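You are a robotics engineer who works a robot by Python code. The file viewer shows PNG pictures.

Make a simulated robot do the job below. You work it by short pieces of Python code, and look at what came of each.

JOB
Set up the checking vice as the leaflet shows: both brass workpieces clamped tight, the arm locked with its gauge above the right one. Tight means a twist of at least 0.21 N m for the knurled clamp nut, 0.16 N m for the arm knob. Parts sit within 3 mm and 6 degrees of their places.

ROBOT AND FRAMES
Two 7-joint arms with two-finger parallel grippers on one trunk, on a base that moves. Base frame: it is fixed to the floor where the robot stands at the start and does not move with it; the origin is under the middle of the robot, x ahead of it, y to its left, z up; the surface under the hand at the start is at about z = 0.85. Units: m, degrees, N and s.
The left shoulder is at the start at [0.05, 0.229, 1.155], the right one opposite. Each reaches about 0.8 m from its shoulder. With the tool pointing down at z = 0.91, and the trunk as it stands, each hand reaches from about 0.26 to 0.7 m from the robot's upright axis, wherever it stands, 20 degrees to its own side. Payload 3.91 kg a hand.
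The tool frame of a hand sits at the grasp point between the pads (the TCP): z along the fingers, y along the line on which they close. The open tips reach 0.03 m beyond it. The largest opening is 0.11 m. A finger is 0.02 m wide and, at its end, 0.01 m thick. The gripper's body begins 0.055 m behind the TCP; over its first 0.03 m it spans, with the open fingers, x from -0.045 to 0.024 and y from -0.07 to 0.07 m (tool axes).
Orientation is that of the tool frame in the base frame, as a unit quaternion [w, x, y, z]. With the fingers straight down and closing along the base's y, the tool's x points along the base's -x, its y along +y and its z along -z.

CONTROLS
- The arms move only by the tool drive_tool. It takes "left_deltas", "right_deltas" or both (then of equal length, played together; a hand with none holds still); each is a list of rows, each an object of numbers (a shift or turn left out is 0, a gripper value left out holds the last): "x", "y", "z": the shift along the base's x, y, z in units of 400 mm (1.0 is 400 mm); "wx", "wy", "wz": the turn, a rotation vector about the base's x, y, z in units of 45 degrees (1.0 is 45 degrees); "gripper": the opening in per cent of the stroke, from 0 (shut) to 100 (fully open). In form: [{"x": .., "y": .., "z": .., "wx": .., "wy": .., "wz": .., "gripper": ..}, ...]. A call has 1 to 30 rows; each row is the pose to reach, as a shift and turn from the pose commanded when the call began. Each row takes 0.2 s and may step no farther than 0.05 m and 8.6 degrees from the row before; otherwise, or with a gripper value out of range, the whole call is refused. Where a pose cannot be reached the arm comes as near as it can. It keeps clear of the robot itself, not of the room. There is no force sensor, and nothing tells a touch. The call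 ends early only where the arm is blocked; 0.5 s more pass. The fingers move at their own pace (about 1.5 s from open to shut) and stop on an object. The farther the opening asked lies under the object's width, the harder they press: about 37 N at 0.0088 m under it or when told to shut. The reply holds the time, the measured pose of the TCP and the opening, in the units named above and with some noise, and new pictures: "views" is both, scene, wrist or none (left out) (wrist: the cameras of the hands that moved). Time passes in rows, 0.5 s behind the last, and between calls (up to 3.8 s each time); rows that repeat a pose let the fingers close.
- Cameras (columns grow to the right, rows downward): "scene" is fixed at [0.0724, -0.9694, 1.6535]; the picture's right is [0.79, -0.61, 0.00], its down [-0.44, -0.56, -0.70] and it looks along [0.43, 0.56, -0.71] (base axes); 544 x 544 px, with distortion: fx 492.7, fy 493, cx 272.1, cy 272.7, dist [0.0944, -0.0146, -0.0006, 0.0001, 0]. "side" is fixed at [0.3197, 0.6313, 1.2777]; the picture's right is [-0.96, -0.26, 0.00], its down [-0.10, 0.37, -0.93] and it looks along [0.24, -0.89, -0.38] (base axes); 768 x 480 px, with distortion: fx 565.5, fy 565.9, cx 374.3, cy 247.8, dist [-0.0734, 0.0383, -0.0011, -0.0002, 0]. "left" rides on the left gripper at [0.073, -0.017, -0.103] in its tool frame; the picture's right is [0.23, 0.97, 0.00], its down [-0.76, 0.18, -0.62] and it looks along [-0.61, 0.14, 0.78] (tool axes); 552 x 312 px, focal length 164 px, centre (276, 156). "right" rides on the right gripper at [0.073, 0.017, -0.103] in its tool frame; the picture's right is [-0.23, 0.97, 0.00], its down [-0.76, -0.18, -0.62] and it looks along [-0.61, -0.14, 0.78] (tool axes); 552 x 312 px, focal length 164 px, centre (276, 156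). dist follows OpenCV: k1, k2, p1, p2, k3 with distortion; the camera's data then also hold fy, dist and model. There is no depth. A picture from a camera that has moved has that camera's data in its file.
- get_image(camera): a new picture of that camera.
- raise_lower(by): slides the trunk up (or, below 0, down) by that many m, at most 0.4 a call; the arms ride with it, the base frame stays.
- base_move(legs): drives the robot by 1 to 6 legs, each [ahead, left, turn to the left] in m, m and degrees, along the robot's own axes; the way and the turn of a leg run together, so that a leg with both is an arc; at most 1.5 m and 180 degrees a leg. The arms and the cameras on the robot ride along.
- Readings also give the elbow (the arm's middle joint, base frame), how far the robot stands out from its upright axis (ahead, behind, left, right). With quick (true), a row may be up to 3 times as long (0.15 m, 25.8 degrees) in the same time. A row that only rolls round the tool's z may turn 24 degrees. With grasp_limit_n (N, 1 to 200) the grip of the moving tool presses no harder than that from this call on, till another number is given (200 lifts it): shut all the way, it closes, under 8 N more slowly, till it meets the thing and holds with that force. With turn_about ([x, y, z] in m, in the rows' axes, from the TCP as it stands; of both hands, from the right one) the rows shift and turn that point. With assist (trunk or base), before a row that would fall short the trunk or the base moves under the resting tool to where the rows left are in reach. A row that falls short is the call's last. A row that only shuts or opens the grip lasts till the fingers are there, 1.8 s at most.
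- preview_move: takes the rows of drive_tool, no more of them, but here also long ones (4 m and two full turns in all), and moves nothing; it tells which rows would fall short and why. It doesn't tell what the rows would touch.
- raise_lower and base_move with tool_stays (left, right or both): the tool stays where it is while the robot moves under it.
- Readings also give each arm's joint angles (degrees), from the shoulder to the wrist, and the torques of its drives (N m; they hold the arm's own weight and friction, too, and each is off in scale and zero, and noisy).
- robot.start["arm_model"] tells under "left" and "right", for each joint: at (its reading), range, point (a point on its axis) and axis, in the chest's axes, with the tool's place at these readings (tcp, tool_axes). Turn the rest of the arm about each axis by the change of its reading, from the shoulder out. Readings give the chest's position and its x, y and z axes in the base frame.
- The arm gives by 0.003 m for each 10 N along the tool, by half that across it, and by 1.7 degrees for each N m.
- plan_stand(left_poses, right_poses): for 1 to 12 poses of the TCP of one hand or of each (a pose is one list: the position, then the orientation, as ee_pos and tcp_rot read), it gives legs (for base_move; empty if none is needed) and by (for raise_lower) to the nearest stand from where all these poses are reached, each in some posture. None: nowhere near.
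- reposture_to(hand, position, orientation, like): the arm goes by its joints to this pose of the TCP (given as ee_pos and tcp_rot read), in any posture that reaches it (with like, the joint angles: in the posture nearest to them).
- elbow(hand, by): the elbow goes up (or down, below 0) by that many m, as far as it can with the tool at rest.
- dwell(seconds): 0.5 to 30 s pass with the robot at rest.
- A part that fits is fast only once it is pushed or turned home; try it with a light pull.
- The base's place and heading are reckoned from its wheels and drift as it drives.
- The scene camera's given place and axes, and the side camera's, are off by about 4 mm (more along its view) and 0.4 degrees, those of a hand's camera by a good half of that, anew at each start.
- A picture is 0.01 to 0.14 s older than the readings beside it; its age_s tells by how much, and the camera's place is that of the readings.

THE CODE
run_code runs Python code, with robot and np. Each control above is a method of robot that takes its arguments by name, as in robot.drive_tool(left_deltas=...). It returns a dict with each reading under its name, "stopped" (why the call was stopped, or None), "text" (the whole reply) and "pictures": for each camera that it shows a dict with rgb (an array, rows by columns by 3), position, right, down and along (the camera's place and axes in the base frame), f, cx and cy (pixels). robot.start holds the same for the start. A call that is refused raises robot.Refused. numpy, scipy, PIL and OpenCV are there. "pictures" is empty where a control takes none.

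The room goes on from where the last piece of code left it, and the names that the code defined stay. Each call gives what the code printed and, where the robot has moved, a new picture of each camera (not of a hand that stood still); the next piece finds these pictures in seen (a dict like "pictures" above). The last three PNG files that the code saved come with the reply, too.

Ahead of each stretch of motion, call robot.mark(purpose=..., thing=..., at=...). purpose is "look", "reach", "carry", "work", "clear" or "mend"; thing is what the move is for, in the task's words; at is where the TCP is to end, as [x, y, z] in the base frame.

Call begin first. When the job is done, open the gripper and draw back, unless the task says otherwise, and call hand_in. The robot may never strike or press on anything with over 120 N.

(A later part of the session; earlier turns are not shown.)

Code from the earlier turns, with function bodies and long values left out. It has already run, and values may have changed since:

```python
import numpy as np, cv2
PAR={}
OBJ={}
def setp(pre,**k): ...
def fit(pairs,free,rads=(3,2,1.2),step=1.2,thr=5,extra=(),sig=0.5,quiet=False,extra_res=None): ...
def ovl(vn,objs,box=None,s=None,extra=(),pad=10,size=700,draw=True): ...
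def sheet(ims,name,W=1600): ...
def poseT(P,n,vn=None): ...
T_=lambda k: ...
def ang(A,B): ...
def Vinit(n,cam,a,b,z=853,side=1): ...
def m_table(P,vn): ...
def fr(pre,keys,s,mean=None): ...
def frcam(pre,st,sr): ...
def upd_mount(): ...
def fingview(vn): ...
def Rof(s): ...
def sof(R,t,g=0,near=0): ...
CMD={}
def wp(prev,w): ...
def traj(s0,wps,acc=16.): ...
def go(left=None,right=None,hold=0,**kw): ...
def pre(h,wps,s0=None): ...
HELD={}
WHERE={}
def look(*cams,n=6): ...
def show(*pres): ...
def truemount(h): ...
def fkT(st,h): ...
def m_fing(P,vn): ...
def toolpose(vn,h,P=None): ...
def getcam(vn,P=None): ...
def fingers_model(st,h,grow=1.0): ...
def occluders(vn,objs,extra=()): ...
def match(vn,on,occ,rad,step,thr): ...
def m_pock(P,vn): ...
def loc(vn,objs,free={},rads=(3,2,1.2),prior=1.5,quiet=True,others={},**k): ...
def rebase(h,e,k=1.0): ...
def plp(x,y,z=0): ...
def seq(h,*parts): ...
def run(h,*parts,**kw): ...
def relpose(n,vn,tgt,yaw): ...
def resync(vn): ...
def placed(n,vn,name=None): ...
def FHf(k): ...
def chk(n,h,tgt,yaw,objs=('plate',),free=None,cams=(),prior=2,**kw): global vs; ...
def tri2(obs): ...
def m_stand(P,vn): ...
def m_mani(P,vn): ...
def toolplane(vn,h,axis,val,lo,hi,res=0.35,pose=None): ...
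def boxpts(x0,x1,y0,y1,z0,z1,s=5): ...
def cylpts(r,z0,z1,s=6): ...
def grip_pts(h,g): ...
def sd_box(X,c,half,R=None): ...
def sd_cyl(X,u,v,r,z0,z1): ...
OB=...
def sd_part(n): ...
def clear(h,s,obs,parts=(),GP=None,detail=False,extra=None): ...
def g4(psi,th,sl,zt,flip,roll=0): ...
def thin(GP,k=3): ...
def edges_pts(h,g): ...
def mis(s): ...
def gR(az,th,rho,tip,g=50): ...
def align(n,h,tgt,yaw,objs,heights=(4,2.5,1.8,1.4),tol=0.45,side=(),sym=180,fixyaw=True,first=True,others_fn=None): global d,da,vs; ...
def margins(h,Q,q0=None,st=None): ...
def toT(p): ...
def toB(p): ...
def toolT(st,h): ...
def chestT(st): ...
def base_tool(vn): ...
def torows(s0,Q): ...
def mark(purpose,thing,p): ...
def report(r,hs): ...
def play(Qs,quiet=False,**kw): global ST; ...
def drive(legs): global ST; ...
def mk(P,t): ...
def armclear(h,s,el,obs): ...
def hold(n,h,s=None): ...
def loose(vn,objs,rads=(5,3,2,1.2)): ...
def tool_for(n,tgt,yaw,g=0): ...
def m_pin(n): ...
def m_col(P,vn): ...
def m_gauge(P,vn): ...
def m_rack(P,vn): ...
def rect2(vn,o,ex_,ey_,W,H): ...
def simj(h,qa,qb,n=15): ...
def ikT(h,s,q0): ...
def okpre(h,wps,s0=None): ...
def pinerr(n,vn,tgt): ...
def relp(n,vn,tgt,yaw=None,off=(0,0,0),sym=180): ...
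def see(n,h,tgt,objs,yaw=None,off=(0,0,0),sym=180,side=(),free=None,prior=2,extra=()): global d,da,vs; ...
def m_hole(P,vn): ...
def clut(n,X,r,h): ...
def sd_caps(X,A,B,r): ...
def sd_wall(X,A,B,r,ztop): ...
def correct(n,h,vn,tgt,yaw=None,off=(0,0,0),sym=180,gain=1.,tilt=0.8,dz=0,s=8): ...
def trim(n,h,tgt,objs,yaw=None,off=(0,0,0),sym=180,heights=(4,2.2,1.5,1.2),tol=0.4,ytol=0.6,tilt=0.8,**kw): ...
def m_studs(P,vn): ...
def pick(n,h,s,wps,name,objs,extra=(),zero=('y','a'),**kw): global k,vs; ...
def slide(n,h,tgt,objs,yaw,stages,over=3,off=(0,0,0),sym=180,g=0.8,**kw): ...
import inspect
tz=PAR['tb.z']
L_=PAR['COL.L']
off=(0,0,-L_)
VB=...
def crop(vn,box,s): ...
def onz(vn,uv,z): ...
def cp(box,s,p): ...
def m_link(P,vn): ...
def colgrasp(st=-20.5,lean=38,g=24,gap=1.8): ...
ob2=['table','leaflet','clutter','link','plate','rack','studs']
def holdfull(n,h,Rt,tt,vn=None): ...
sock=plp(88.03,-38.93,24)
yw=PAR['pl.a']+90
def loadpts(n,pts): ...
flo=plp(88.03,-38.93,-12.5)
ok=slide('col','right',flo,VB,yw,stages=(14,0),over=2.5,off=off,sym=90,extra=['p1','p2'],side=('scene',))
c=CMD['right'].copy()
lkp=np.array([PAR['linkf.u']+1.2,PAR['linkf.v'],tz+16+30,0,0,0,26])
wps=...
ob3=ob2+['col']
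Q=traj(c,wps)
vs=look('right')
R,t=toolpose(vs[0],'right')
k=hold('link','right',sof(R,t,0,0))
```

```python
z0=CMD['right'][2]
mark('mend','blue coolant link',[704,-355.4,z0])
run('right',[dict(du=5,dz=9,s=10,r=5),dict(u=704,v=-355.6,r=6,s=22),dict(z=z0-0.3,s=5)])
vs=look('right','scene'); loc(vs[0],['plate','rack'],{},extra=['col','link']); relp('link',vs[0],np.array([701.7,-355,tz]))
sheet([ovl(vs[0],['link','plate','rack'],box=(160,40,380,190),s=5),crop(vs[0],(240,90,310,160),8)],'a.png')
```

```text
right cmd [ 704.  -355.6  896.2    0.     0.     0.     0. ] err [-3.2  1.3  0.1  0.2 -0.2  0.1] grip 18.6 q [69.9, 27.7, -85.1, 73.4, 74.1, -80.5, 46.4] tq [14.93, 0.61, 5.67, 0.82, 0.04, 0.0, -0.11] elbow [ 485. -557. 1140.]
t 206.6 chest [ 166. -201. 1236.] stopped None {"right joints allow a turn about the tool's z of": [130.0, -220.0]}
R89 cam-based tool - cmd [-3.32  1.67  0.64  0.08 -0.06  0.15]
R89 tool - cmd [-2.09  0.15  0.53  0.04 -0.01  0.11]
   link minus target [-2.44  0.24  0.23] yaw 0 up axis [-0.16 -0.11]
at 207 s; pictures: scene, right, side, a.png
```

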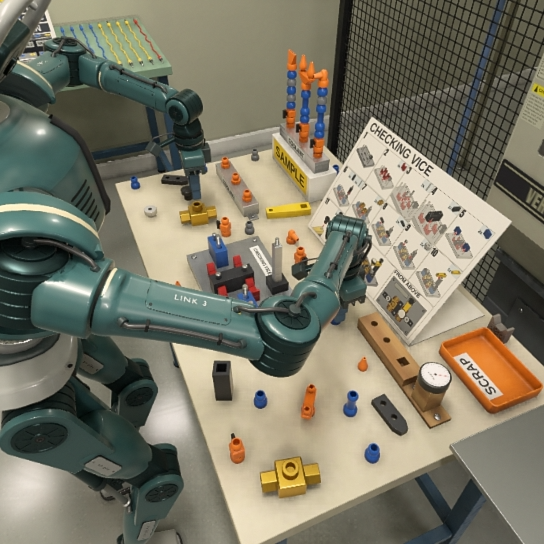

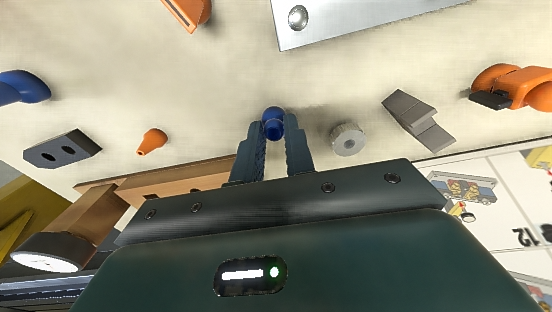

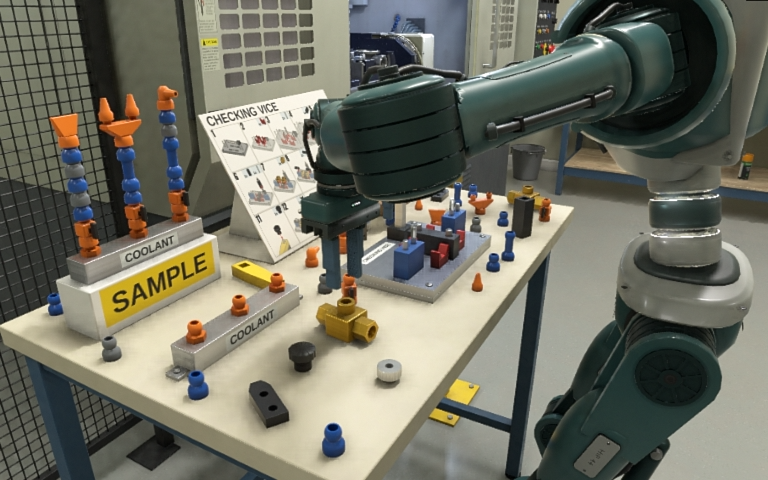

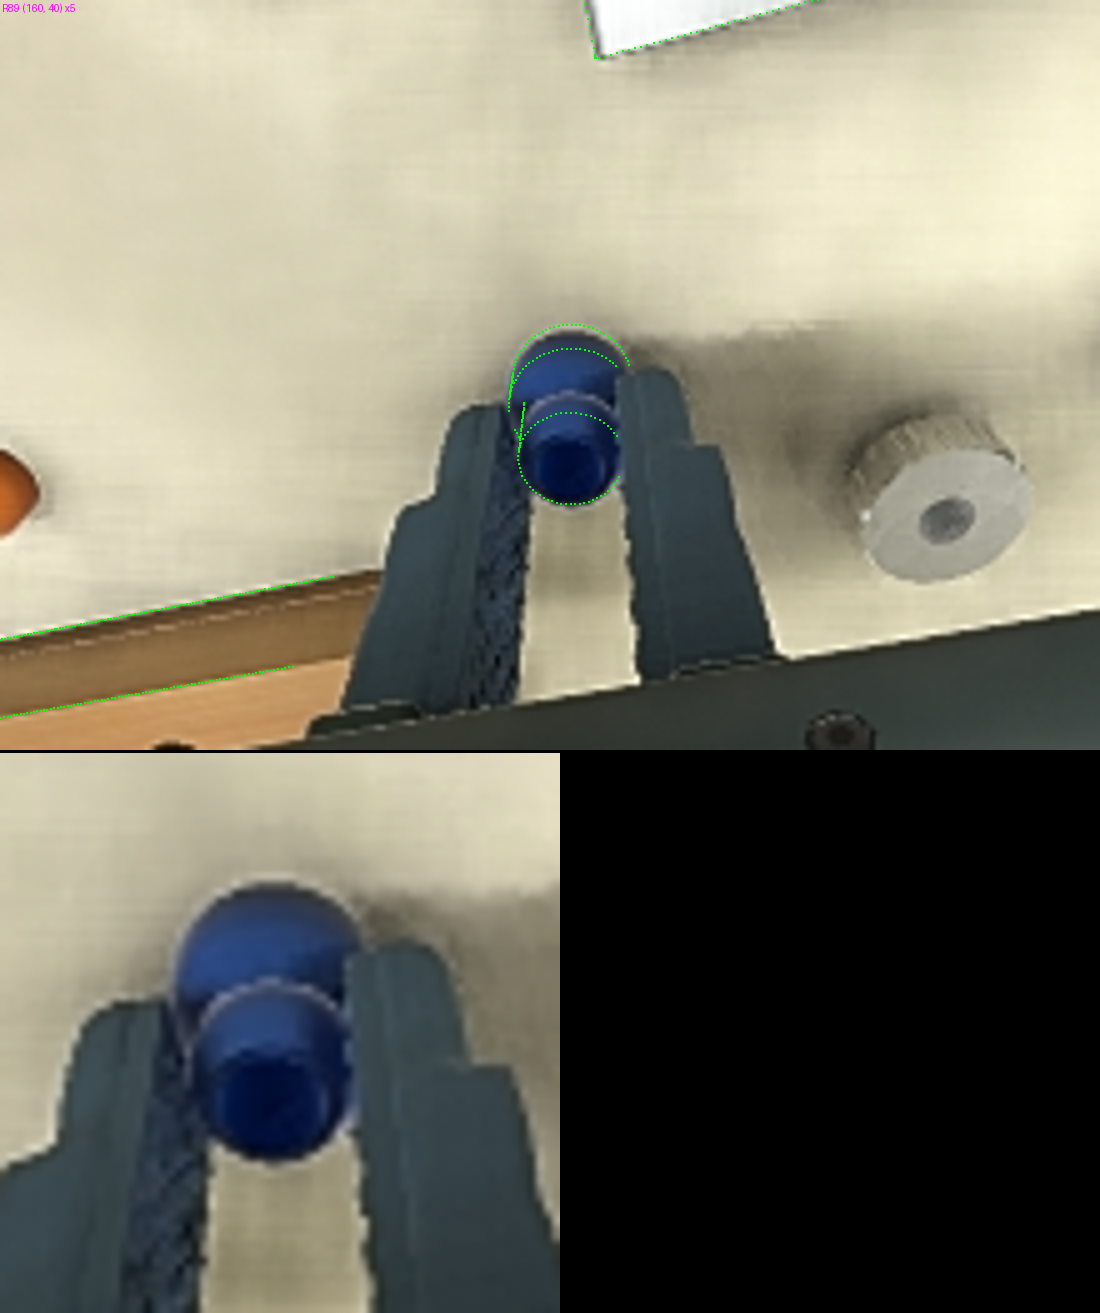

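```python
placed('link',vs[0]); PAR['linkp.z']=0; PAR['linkf.u'],PAR['linkf.v']=PAR['linkp.u'],PAR['linkp.v']
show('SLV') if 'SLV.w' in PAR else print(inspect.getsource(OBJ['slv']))
def slvgrasp(): return np.array([PAR['slv.u'],PAR['slv.v'],tz+80.5+2,PAR['slv.a'],0,0,42])
sg=slvgrasp(); ex=np.array([np.cos(np.radians(sg[3])),np.sin(np.radians(sg[3])),0])
hv=sg[:3]+ex*32+[0,0,40]
c=CMD['right'].copy(); c[6]=32
wps=[dict(z=945,s=22,r=18),dict(u=560,v=-440,z=985,a=-15,g=42,r=50),dict(p=hv,a=sg[3])]
Q=traj(c,wps+[dict(p=sg[:3])]); print([clear('right',s,ob3,['b2','fen','slv'],detail=1)[0] for s in Q[1::2]])
mm=margins('right',Q); print([ (np.round(m[0]),round(m[2])) for m in mm[-6::2]])
if okpre('right',wps) and okpre('right',wps+[dict(p=sg[:3])]):
    mark('clear','blue coolant link',c[:3]+[0,0,49])
    run('right',dict(g=32),quiet=True,grasp_limit_n=200)
    mark('reach','black sleeve',sg)
    run('right',wps)
    vs=look('right','side','scene')
    loc(vs[0],['plate','b2','slv'],fr('slv','u v a',2),extra=['p1','p2','col','fen'],others={vs[2]:['slv'],vs[1]:['slv']}); show('slv')
    sheet([ovl(vs[0],['slv','plate','b2'],box=(180,20,552,200),s=4),ovl(vs[1],['slv'],size=400),ovl(vs[2],['slv'],size=400),crop(vs[2],(310,280,370,340),6)],'a.png')
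```

```text
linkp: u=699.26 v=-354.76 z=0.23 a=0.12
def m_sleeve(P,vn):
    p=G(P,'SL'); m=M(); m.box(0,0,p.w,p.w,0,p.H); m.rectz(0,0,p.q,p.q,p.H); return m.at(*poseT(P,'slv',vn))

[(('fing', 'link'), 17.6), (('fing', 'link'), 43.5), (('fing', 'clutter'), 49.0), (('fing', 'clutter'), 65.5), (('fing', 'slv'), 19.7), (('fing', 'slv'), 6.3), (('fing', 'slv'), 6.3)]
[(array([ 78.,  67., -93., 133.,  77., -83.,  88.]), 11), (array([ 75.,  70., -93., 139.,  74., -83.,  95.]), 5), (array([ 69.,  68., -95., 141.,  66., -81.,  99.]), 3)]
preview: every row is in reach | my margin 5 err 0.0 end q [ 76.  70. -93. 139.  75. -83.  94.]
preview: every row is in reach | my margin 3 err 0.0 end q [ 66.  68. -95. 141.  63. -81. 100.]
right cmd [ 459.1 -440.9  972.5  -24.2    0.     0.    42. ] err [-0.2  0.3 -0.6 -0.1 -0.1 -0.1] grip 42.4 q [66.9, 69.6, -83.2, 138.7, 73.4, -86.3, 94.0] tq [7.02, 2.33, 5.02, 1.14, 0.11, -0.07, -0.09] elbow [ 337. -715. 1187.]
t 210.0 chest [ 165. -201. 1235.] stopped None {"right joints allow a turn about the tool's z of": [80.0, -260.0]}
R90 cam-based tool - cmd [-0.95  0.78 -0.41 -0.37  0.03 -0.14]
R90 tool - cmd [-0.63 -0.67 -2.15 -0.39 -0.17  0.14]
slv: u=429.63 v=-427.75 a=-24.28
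at 210 s; pictures: scene, right, side, a.png
```

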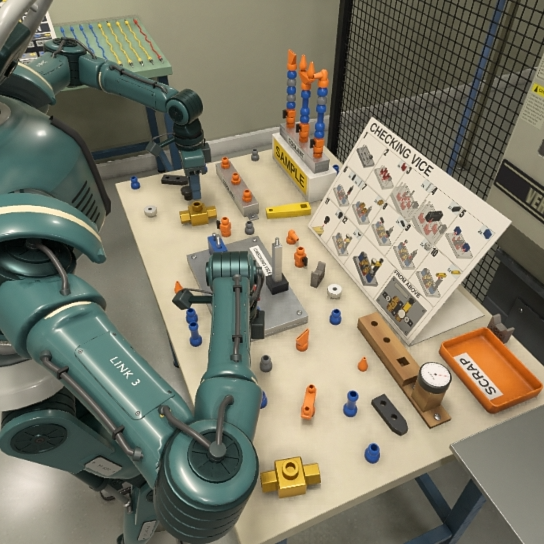

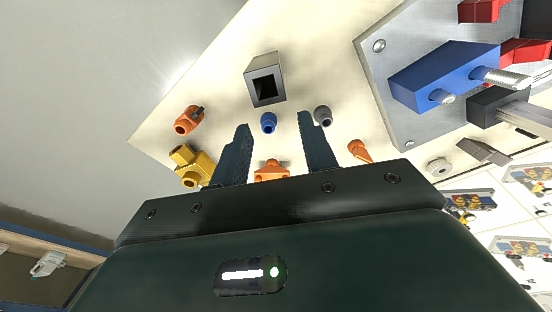

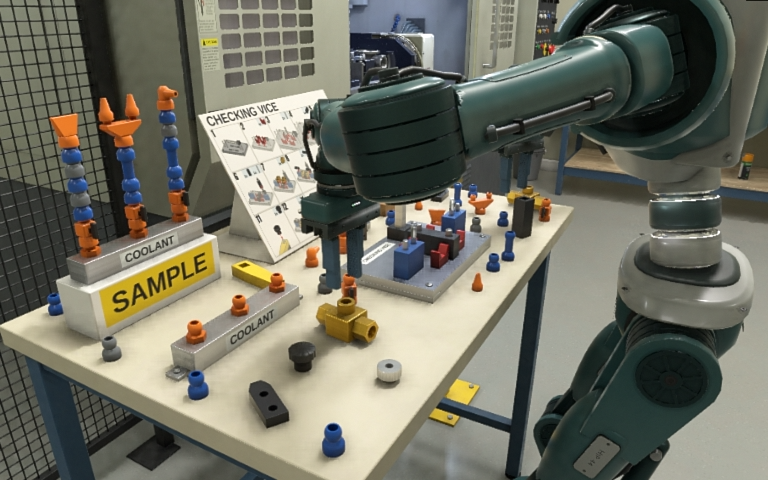

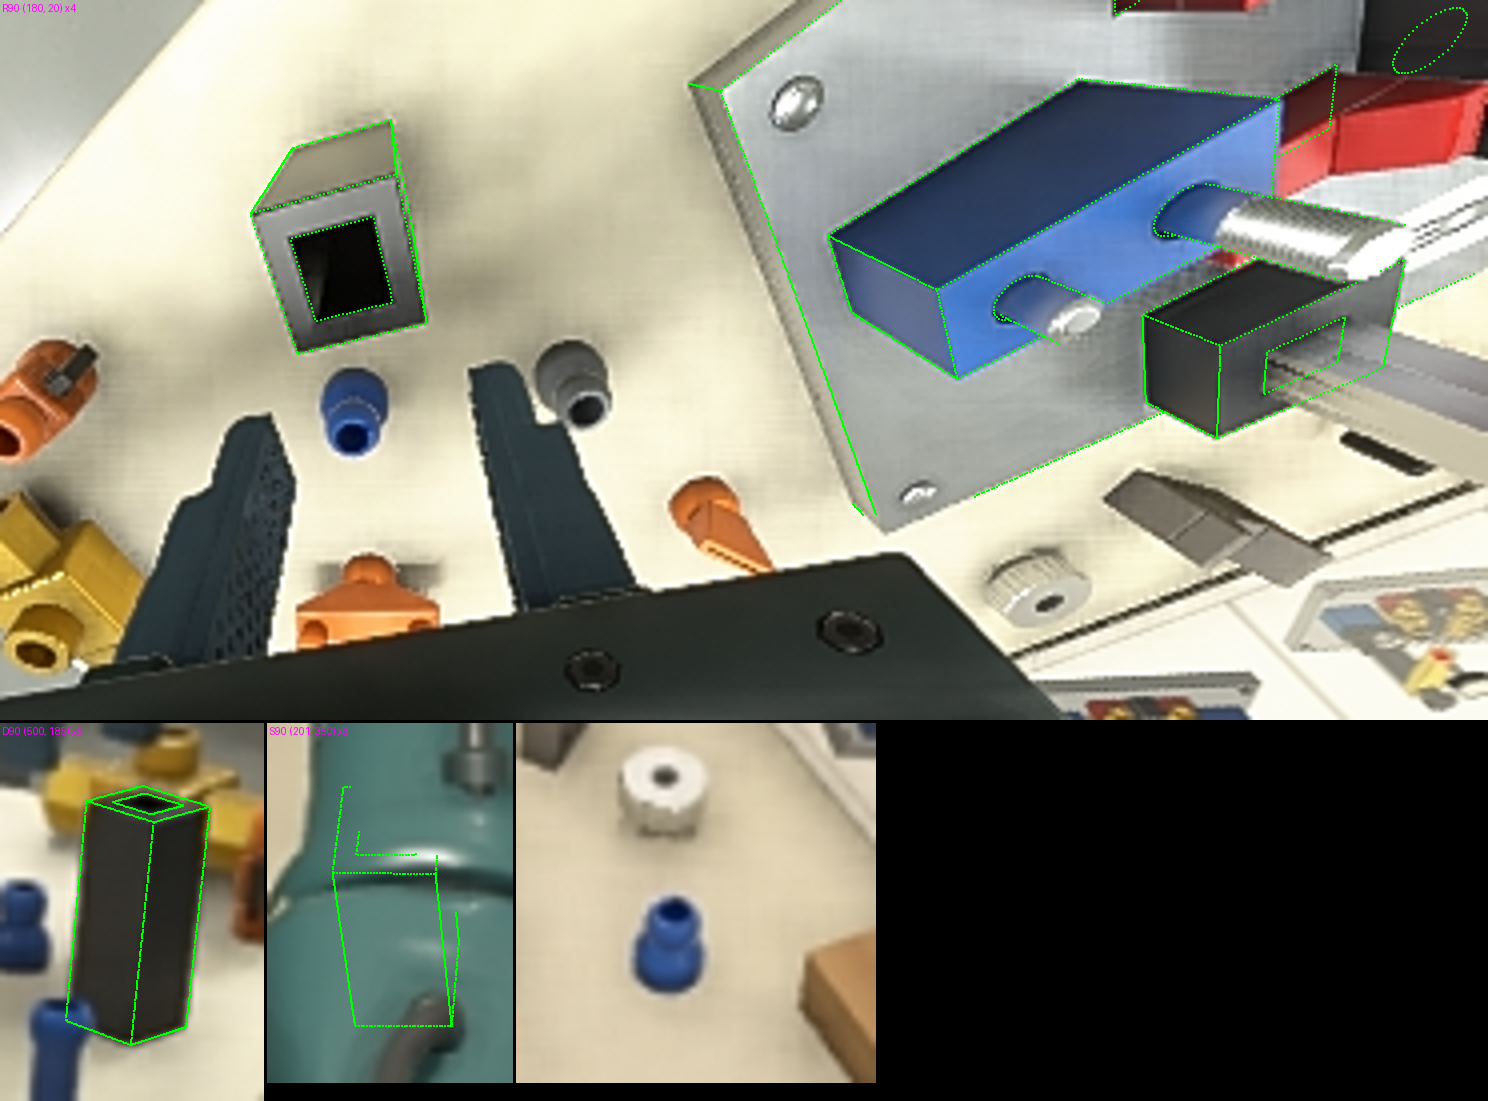

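```python
sg=slvgrasp(); sg[:3]+=[1.5,0.3,1]
k=pick('slv','right',sg,[dict(p=sg[:3],a=sg[3],s=18)],'black sleeve',['plate','b2','slv'],extra=['p1','p2','col','fen'])
show('SL')
sheet([ovl(vs[0],['slv','plate'],box=(180,20,400,200),s=4)],'a.png')
```

```text
preview: every row is in reach | my margin 3 err 0.0 end q [ 62.  68. -89. 141.  64. -82.  99.]
right cmd [ 431.1 -427.4  933.5  -24.3    0.     0.     0. ] err [-0.8  0.6  0.6 -0.  -0.1 -0.1] grip 29.9 q [60.2, 67.8, -87.7, 141.3, 63.0, -83.3, 99.7] tq [6.41, 3.57, 4.46, 2.56, 0.04, 0.04, -0.01] elbow [ 337. -711. 1171.]
t 211.7 chest [ 165. -202. 1235.] stopped None {"right joints allow a turn about the tool's z of": [70.0, -280.0]}
R91 cam-based tool - cmd [-0.84  0.61  0.28 -0.13 -0.11 -0.09]
R91 tool - cmd [-1.16 -0.54 -1.1  -0.16 -0.16  0.  ]
hslv_91: x=0.64 y=0.00 z=82.39 a=0.00 ty=-0.00 tx=0.00
SL: w=29.38 H=80.57 q=17.11
at 212 s; pictures: scene, right, side, a.png
```

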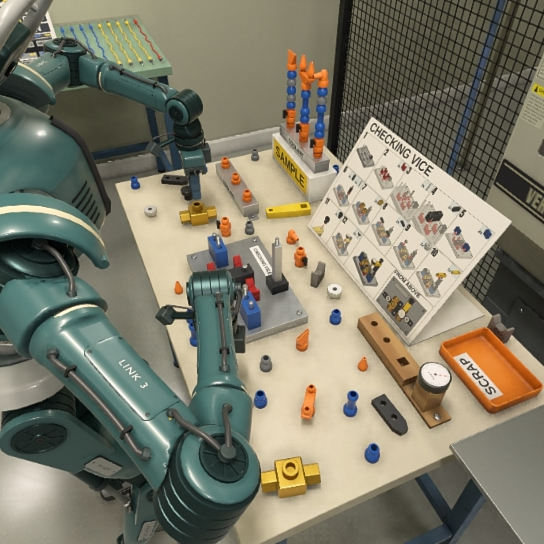

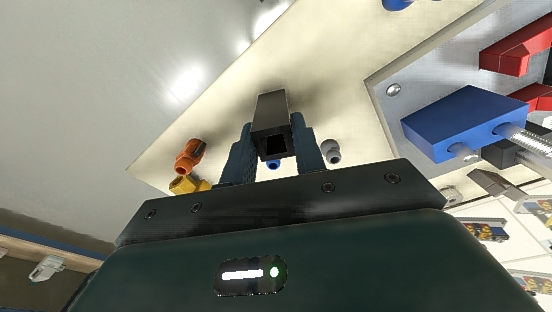

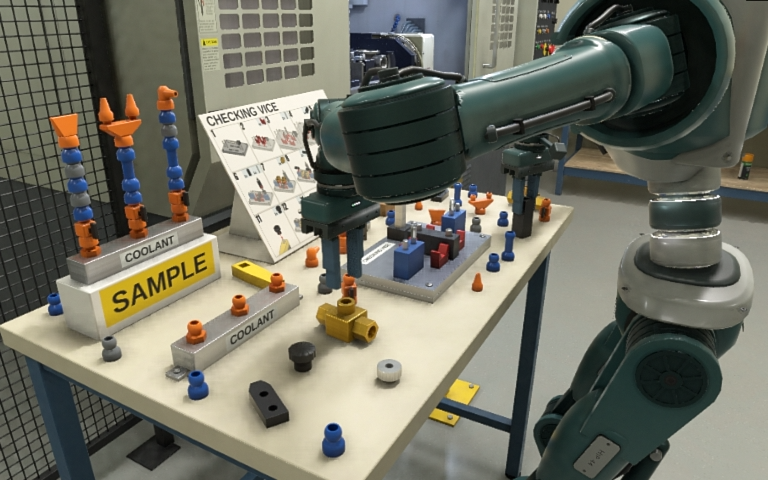

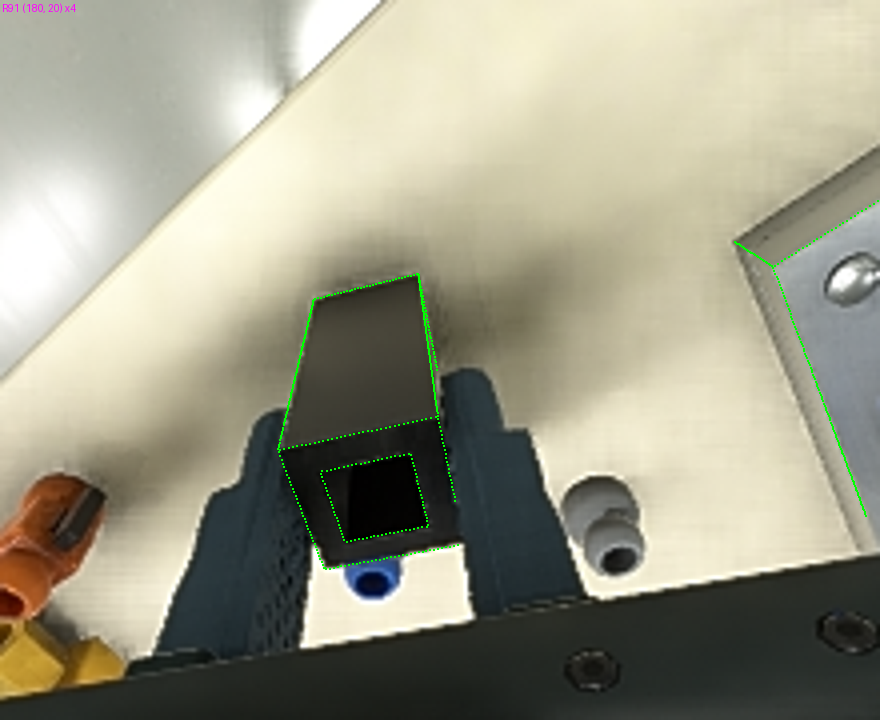

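```python
sc=look('scene')[0]
def colres(P):
    R,t=poseT(P,'colp'); p=t+R@np.array([0,0,-L_+18]); return (p-flo)[:2]/0.15
cf={**fr('colp','u v',2),**fr('colp','a ty tx',.6)}
fit({sc:['col'],'S89':['col'],'R87':['col'],'R88':['col'],'D87':['col']},cf,extra=['plate'],extra_res=colres)
fit({sc:['col']},{'COL.h':4,'COL.r':.5},extra=['plate'])
top=np.array([PAR['colp.u'],PAR['colp.v'],tz+PAR['colp.z']]); print(top,flo)
yw=PAR['pl.a']
st_=tool_for('slv',top+[0,0,26],yw); print(st_)
wps=[dict(du=9,dz=22,s=20,r=14),dict(u=500,v=-415,z=1030,a=-20,r=50),dict(u=600,v=-275,z=1120,a=-3,r=30),dict(p=st_[:3]+[0,0,6],a=st_[3],ty=st_[4],tx=st_[5],r=5),dict(dz=-6,s=8)]
lp=loadpts('slv',boxpts(-15,15,-15,15,0,80))
Q=traj(CMD['right'],wps); cl=[clear('right',s,['clutter','plate','studs','col','leaflet'],['b2','fen'],extra=lp,detail=1)[0] for s in Q]; print(cl[::2])
if min(c_[1] for c_ in cl)>7 and okpre('right',wps):
    mark('carry','black sleeve',[top[0],top[1],896.7+82.4])
    run('right',wps)
    see('slv','right',top,VB,yw,sym=90,side=('side','scene'),free=FHf(k),extra=['p1','p2','col']); show(k)
    sheet([ovl(vs[0],['slv','col']+VB,box=(180,10,380,190),extra=['p1','p2'],s=5),ovl(vs[2],['slv','col'],box=(250,180,320,300),s=6),ovl(sc,['col'],size=600)],'a.png')
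```

```text
S92/col n279 e0.44 S89/col n279 e0.44 R87/col n192 e0.24 R88/col n144 e0.28 D87/col n130 e0.27
colp: u=619.17(0.10) v=-237.96(0.16) a=-0.75(0.13) ty=0.03(0.07) tx=0.11(0.11) 
S92/col n279 e0.44
COL: h=14.00(4.00) r=2.88(0.41) 
[ 619.1687 -237.9624  995.4461] [ 619.2586 -237.6294  860.2211]
[ 619.809  -237.9644 1103.8396   -0.1804    0.        0.        0.    ]
[(('load', 'clutter'), 38.0), (('load', 'clutter'), 25.4), (('load', 'clutter'), 66.7), (('load', 'studs'), 54.9), (('load', 'col'), 32.4), (('load', 'col'), 16.5)]
preview: every row is in reach | my margin 3 err 0.0 end q [105.  20. -98.  92. 104. -86.  72.]
right cmd [ 619.8 -238.  1103.8   -0.2    0.     0.     0. ] err [ 0.2  1.3  0.2 -0.  -0.1 -0.2] grip 29.8 q [90.3, 19.3, -80.1, 92.3, 90.5, -100.1, 73.6] tq [14.49, 0.78, 7.19, 0.13, 0.05, 0.03, -0.05] elbow [ 518. -512. 1242.]
t 214.7 chest [ 166. -202. 1237.] stopped None {"right joints allow a turn about the tool's z of": [100.0, -240.0]}
R93 cam-based tool - cmd [-0.05  1.54 -0.05 -0.16  0.03 -0.02]
R93 tool - cmd [ 0.67  1.83  0.48 -0.14 -0.1  -0.2 ]
   slv minus target [ 1.05  1.34 25.77] yaw -0.83 up axis [0.21 0.43]
hslv_91: x=0.40 y=-0.20 z=83.11 a=-0.68 ty=0.31 tx=0.23
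at 215 s; pictures: scene, right, side, a.png
```

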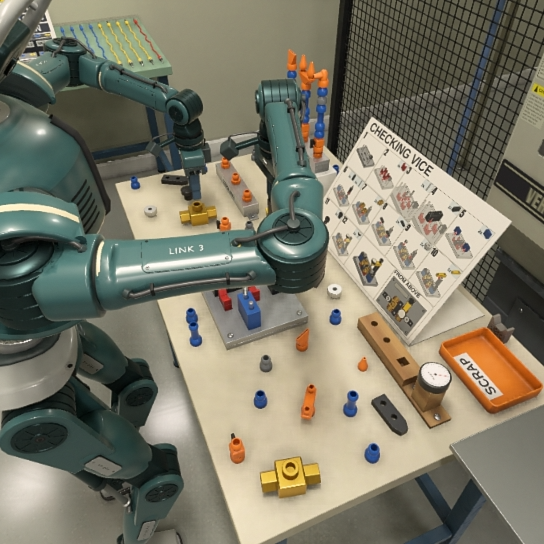

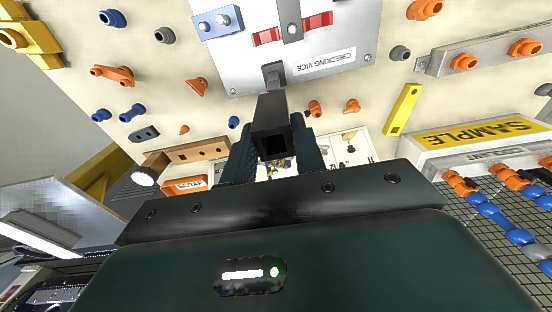

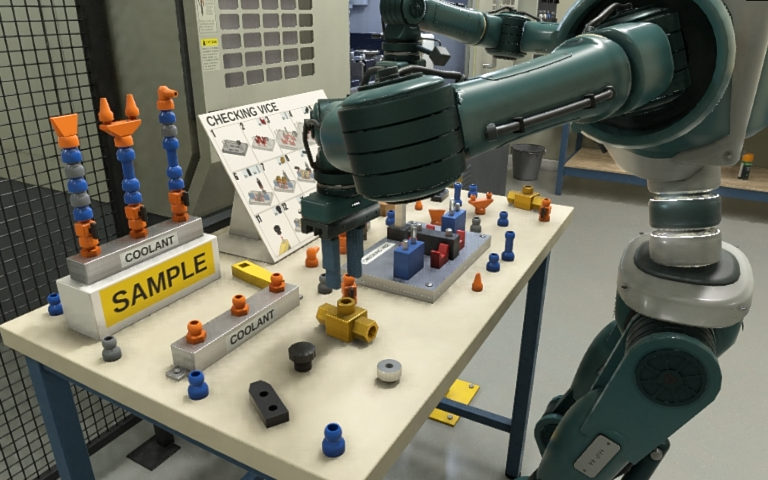

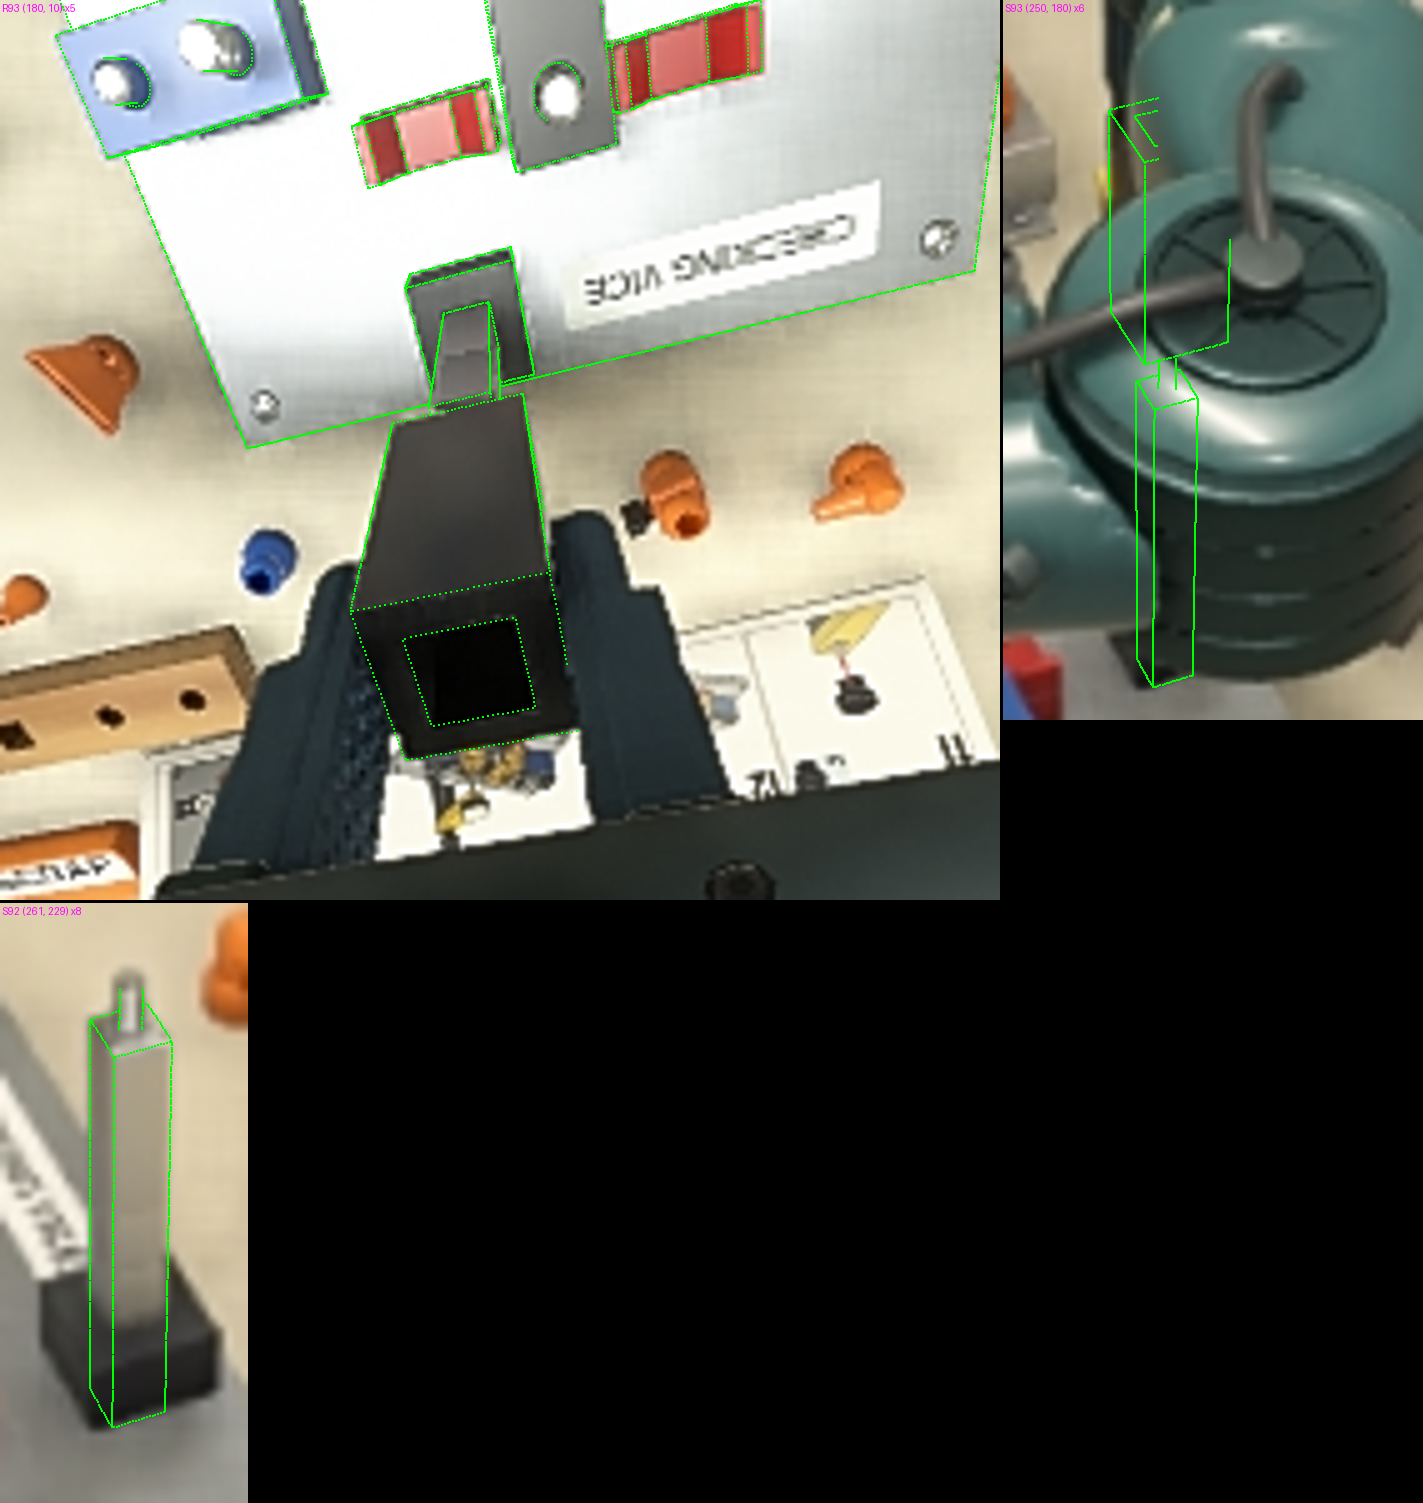

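```python
PAR['COL.h']=19.5
setp(k,x=0.64,y=0,z=82.4,a=0,ty=0,tx=0)
fit({vs[0]:VB+['slv']},{**frcam(vs[0],2,.1),**fr(k,'x y z',.5),**fr(k,'a tx',.15),k+'.ty':.5},extra=['p1','p2','col'])
d,da=relp('slv',vs[0],top,yw,sym=90)
ok=trim('slv','right',top,VB+['col'],yw,(0,0,0),90,heights=(5,2.5,1.6),tol=0.45,extra=['p1','p2'])
print(ok)
if ok:
    run('right',[dict(dz=-d[2]-6,s=4)])
    see('slv','right',top,VB,yw,sym=90,prior=3,extra=['p1','p2','col'])
sheet([ovl(vs[0],['slv','col']+VB,box=(220,40,330,180),extra=['p1','p2'],s=6)],'a.png')
```

```text
R93/plate n731 e0.39 R93/V1 n150 e0.39 R93/V2 n165 e0.43 R93/fen n166 e0.46 R93/b2 n315 e0.49 R93/slv n294 e0.31
R93: tx=0.86(0.29) ty=0.28(0.25) tz=0.59(0.20) rx=-0.18(0.06) ry=-0.09(0.08) rz=0.01(0.04) 
hslv_91: x=0.51(0.18) y=0.03(0.11) z=82.80(0.27) a=-0.05(0.14) tx=0.10(0.09) ty=0.23(0.15) 
   slv minus target [ 1.03  1.56 26.13] yaw -0.19 up axis [0.16 0.3 ]
R94 cam-based tool - cmd [ 0.14  1.38  1.04 -0.01 -0.03  0.13]
R94 tool - cmd [ 0.63  0.07  0.79 -0.1  -0.12  0.01]
   slv minus target [ 0.03 -1.26  5.25] yaw -0.15 up axis [-0.02 -0.15]
R95 cam-based tool - cmd [-1.5   1.84  0.81 -0.11  0.01  0.14]
R95 tool - cmd [ 0.12  0.77  1.09 -0.15 -0.08 -0.01]
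   slv minus target [-0.57  0.51  2.8 ] yaw -0.19 up axis [ 0.02 -0.13]
R96 cam-based tool - cmd [ 0.41  2.54  1.83 -0.01  0.05  0.19]
R96 tool - cmd [ 0.32  1.01  1.93 -0.09 -0.08  0.01]
   slv minus target [0.21 0.28 2.44] yaw -0.14 up axis [ 0.02 -0.15]
True
right cmd [ 619.3 -239.1 1070.3   -0.2   -0.1    0.2    0. ] err [ 0.5  0.2  1.9 -0.  -0.2  0. ] grip 29.8 q [86.9, 20.5, -81.7, 93.9, 87.4, -97.1, 73.6] tq [14.31, 0.11, 7.07, 0.1, -0.1, 0.03, -0.04] elbow [ 516. -518. 1223.]
t 218.0 chest [ 166. -202. 1237.] stopped None {"right joints allow a turn about the tool's z of": [100.0, -240.0]}
R97 cam-based tool - cmd [-0.33  0.9   2.23 -0.12 -0.02  0.08]
R97 tool - cmd [ 0.23  0.47  1.34 -0.12 -0.11 -0.02]
   slv minus target [ 0.15 -0.3  -6.59] yaw -0.16 up axis [-0.01 -0.12]
at 218 s; pictures: scene, right, side, a.png
```

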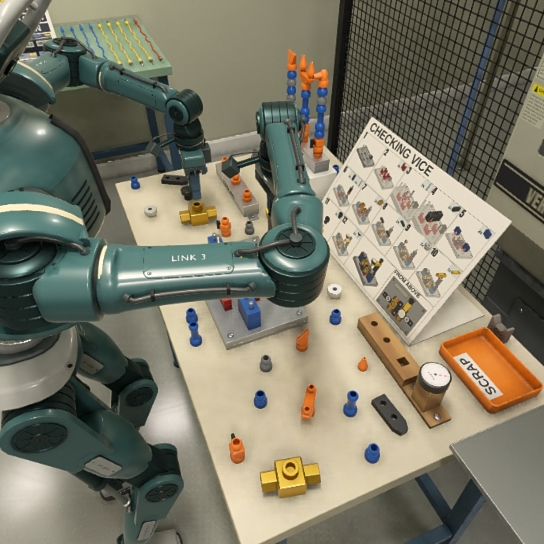

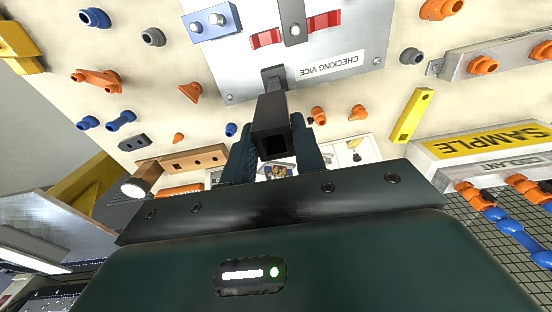

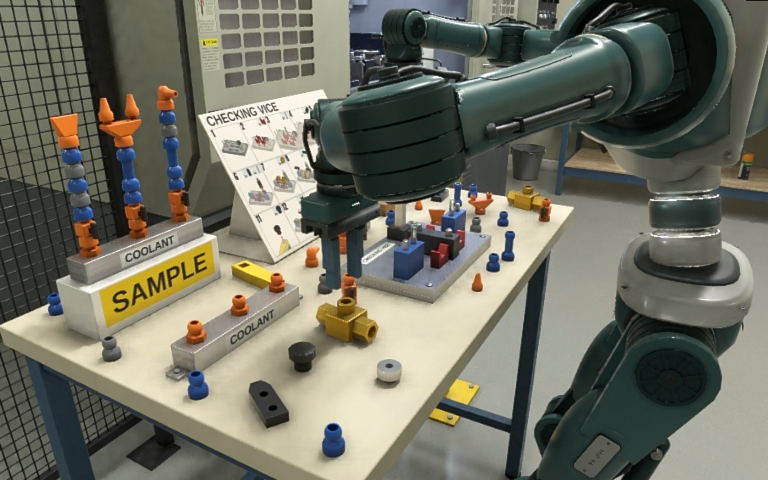

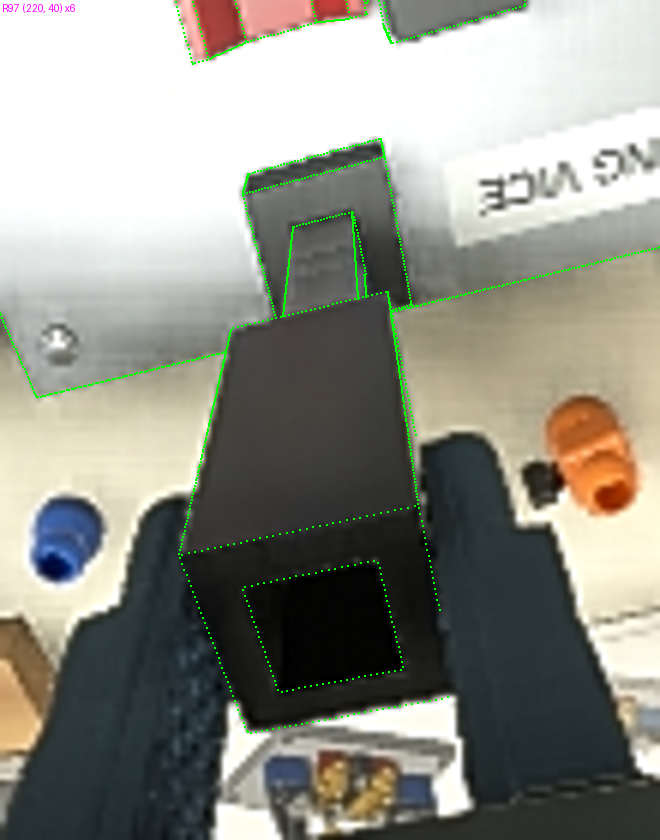

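```python
d,da=relp('slv',vs[0],sock,yw,sym=90)
ok=slide('slv','right',sock,VB,yw,stages=(45,0),over=2.5,sym=90,extra=['p1','p2','col'])
print(ok)
sheet([ovl(vs[0],['slv','col']+VB,box=(220,40,330,190),extra=['p1','p2'],s=6)],'a.png')
```

```text
slv minus target [ 0.06 -0.64 92.13] yaw -0.16 up axis [-0.01 -0.12]
R98 cam-based tool - cmd [-0.52  0.62  0.5  -0.08 -0.08  0.08]
R98 tool - cmd [-0.22 -0.41  0.72 -0.11 -0.2   0.05]
   slv minus target [-0.25 -0.91 44.38] yaw -0.15 up axis [-0.1  -0.19]
right cmd [ 619.3 -237.8  976.3   -0.2   -0.1    0.2    0. ] err [-0.7  1.2  5.6 -0.  -0.2 -0.2] grip 29.8 q [78.7, 20.3, -87.5, 92.4, 79.2, -88.9, 72.6] tq [12.14, 0.12, 4.64, 0.84, -0.17, 0.31, 0.02] elbow [ 508. -521. 1178.]
t 221.5 chest [ 165. -203. 1239.] stopped None {"right joints allow a turn about the tool's z of": [100.0, -240.0]}
R99 cam-based tool - cmd [-0.72  1.64  5.82 -0.1  -0.03 -0.09]
R99 tool - cmd [-0.29 -0.5   5.12 -0.09 -0.18 -0.06]
   slv minus target [-0.35 -0.44  1.9 ] yaw -0.13 up axis [-0.08 -0.08]
True
at 222 s; pictures: scene, right, side, a.png
```

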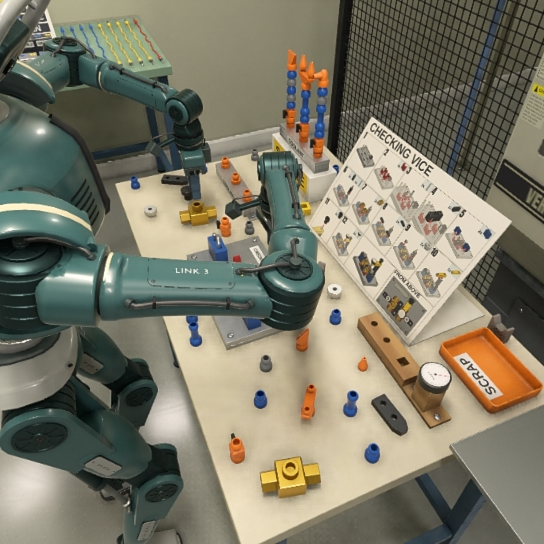

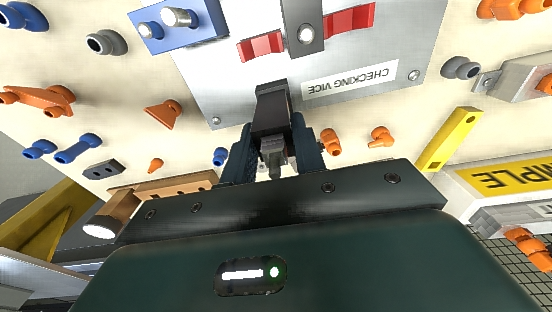

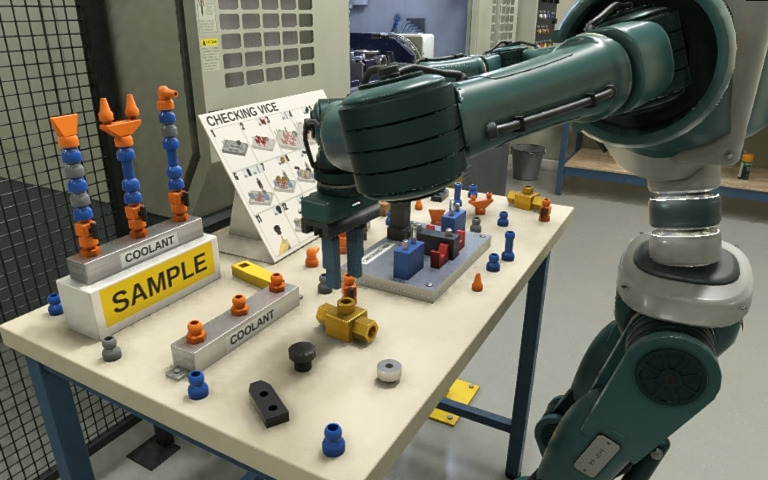

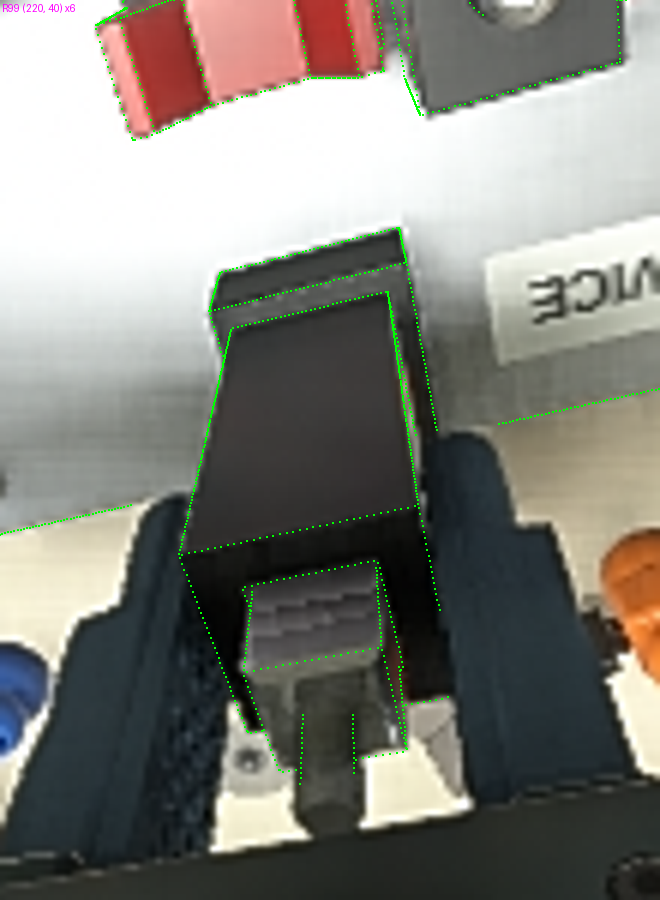

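```python
placed('slv',vs[0])
vl=look('left','side','scene')
loc(vl[0],['plate','b1','mani','w1'],fr('w1','u v a',2),others={vl[1]:['w1'],vl[2]:['w1']}); show('w1')
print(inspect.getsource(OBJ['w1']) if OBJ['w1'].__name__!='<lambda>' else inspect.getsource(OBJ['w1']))
for pre in ['W','WP','V','VB','FE','BL']: show(pre)
print(sorted(set(k_.split('.')[0] for k_ in PAR if k_.split('.')[0].isupper() and not k_[1].isdigit())))
sheet([ovl(vl[0],['w1'],size=800,pad=15),ovl(vl[1],['w1'],size=700)],'a.png')
```

```text
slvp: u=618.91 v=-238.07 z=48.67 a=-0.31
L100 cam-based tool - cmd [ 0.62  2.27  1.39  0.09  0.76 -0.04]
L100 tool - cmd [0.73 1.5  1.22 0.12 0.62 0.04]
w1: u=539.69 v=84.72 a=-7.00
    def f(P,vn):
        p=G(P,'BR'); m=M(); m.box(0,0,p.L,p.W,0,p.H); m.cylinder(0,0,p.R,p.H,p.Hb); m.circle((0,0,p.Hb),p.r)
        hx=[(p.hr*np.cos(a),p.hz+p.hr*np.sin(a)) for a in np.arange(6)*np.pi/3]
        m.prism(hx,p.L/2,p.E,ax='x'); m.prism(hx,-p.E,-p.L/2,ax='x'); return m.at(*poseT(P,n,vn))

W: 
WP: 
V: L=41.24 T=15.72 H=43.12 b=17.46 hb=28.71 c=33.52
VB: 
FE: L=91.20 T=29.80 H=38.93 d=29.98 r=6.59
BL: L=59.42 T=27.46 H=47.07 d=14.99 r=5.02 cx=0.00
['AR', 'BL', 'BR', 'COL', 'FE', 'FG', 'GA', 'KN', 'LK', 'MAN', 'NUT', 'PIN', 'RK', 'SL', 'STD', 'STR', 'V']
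at 222 s; pictures: a.png
```

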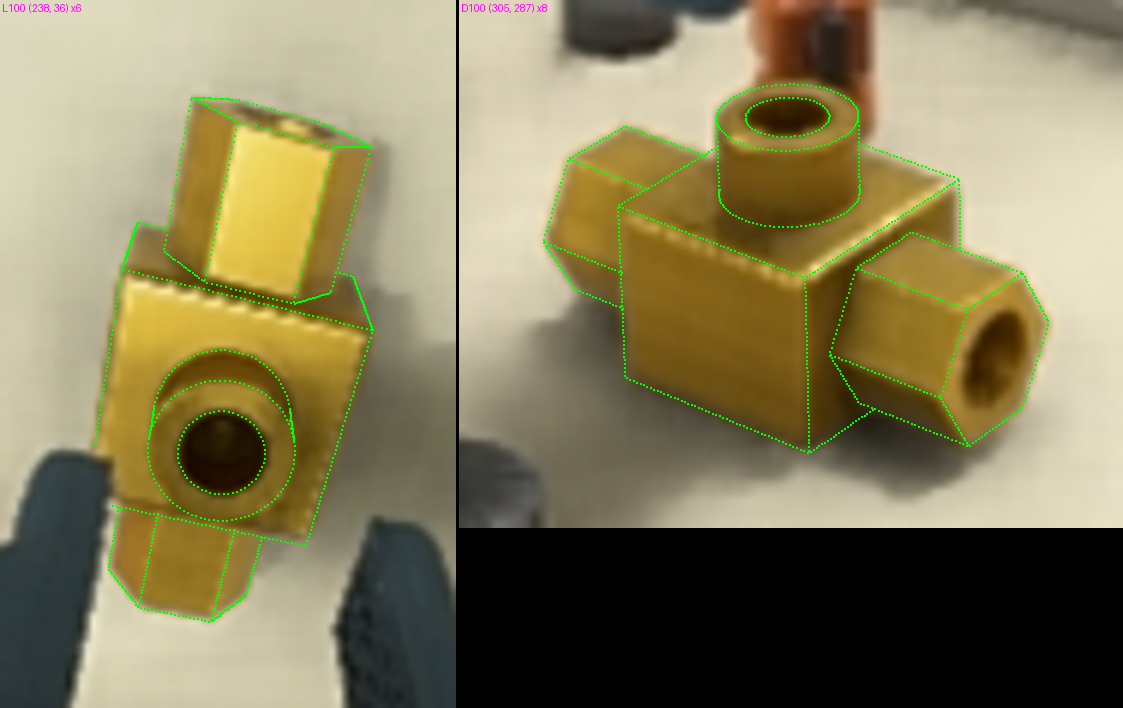

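```python
show('BR'); PAR['slvp.z']=46.8
OB['col']=lambda X:np.minimum(sd_box(X,np.array([flo[0],flo[1],938.]),np.array([8,8,77.]),np.eye(3)),sd_box(X,np.array([flo[0],flo[1],937.]),np.array([15,15,41.]),np.eye(3)))
sgl=np.array([PAR['w1.u']-0.5,PAR['w1.v']-1.2,tz+PAR['BR.H']+1.6+30-0.7,PAR['w1.a'],0,0,36])
wl=[dict(p=sgl[:3],a=sgl[3],tx=-0.2,ty=-0.5,s=14)]
c=CMD['right'].copy(); c[6]=42; c[2]+=3.5
wr=[dict(z=1058,s=28,r=16),dict(u=590,v=-330,z=1050,ty=0,tx=0,r=50),dict(u=PAR['w2.u']+8,v=PAR['w2.v']+22,z=985,a=PAR['w2.a'],g=36,r=22),dict(u=PAR['w2.u'],v=PAR['w2.v'],z=958)]
Q=traj(c,wr); print([clear('right',s,['clutter','studs','col'],['w2'],detail=1)[0] for s in Q[::2]])
if okpre('left',wl) and okpre('right',wr):
    mark('clear','black sleeve',c[:3]+[0,0,78])
    run('right',dict(g=42,dz=3.5),quiet=True)
    mark('reach','brass workpiece',sgl)
    Qr=traj(CMD['right'],wr); Ql=traj(CMD['left'],wl); Ql=np.r_[np.repeat(CMD['left'][None],len(Qr)-len(Ql),0),Ql]
    play({'left':Ql,'right':Qr})
    vs=look('left','right','side','scene')
    loc(vs[0],['plate','b1','w1'],{})
    R,t=toolpose(vs[0],'left'); print(t-[PAR['w1.u'],PAR['w1.v'],tz+PAR['BR.H']+30])
    sheet([ovl(vs[0],['w1'],size=800,pad=15),ovl(vs[2],['w1'],size=700,pad=25),ovl(vs[3],['slv','col'],size=700),ovl(vs[1],['w2'],size=600,pad=15)],'a.png')
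```

```text
BR: L=42.97 W=44.09 H=35.40 R=12.58 Hb=50.70 r=7.46 hr=15.88 hz=17.15 E=46.06
[(('fing', 'col'), 5.8), (('fing', 'col'), 12.9), (('fing', 'col'), 10.1), (('fing', 'col'), 74.1), (('fing', 'studs'), 99.6), (('fing', 'clutter'), 79.9), (('fing', 'w2'), 59.7), (('fing', 'w2'), 34.3)]
preview: every row is in reach | my margin 25 err 0.0 end q [ 65.  66. -87. 116.  72. -77.  45.]
preview: every row is in reach | my margin 18 err 0.0 end q [ 72.  95. -92. 122.  81. -73.  43.]
left cmd [539.2  83.5 916.3  -7.   -0.5  -0.2  36. ] err [ 1.6  1.9  0.1 -0.1  0.8  0. ] grip 35.6 q [65.1, 65.8, -86.1, 116.0, 72.8, -77.7, 44.1] tq [9.96, 3.64, 5.38, 0.75, 0.45, -0.04, -0.03] elbow [ 342.  303. 1178.]
right cmd [ 473.  -621.2  958.   -14.1    0.     0.    36. ] err [-0.5  1.8  1.7  0.2 -0.1  0.2] grip 36.4 q [67.7, 95.0, -86.6, 122.3, 81.3, -72.9, 43.0] tq [4.44, 4.49, 5.57, 0.6, 0.0, 0.0, -0.06] elbow [ 213. -741. 1241.]
t 225.9 chest [ 165. -202. 1238.] stopped None {"left joints allow a turn about the tool's z of": [220.0, -130.0], "right joints allow a turn about the tool's z of": [120.0, -210.0]}
L101 cam-based tool - cmd [ 1.74  2.38 -0.02 -0.3   0.86  0.  ]
R101 cam-based tool - cmd [-0.52  2.33  1.69  0.07  0.06  0.16]
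L101 tool - cmd [ 0.91  1.6  -0.04 -0.2   0.86  0.05]
[0.407  0.4011 0.8584]
at 226 s; pictures: scene, right, left, side, a.png
```

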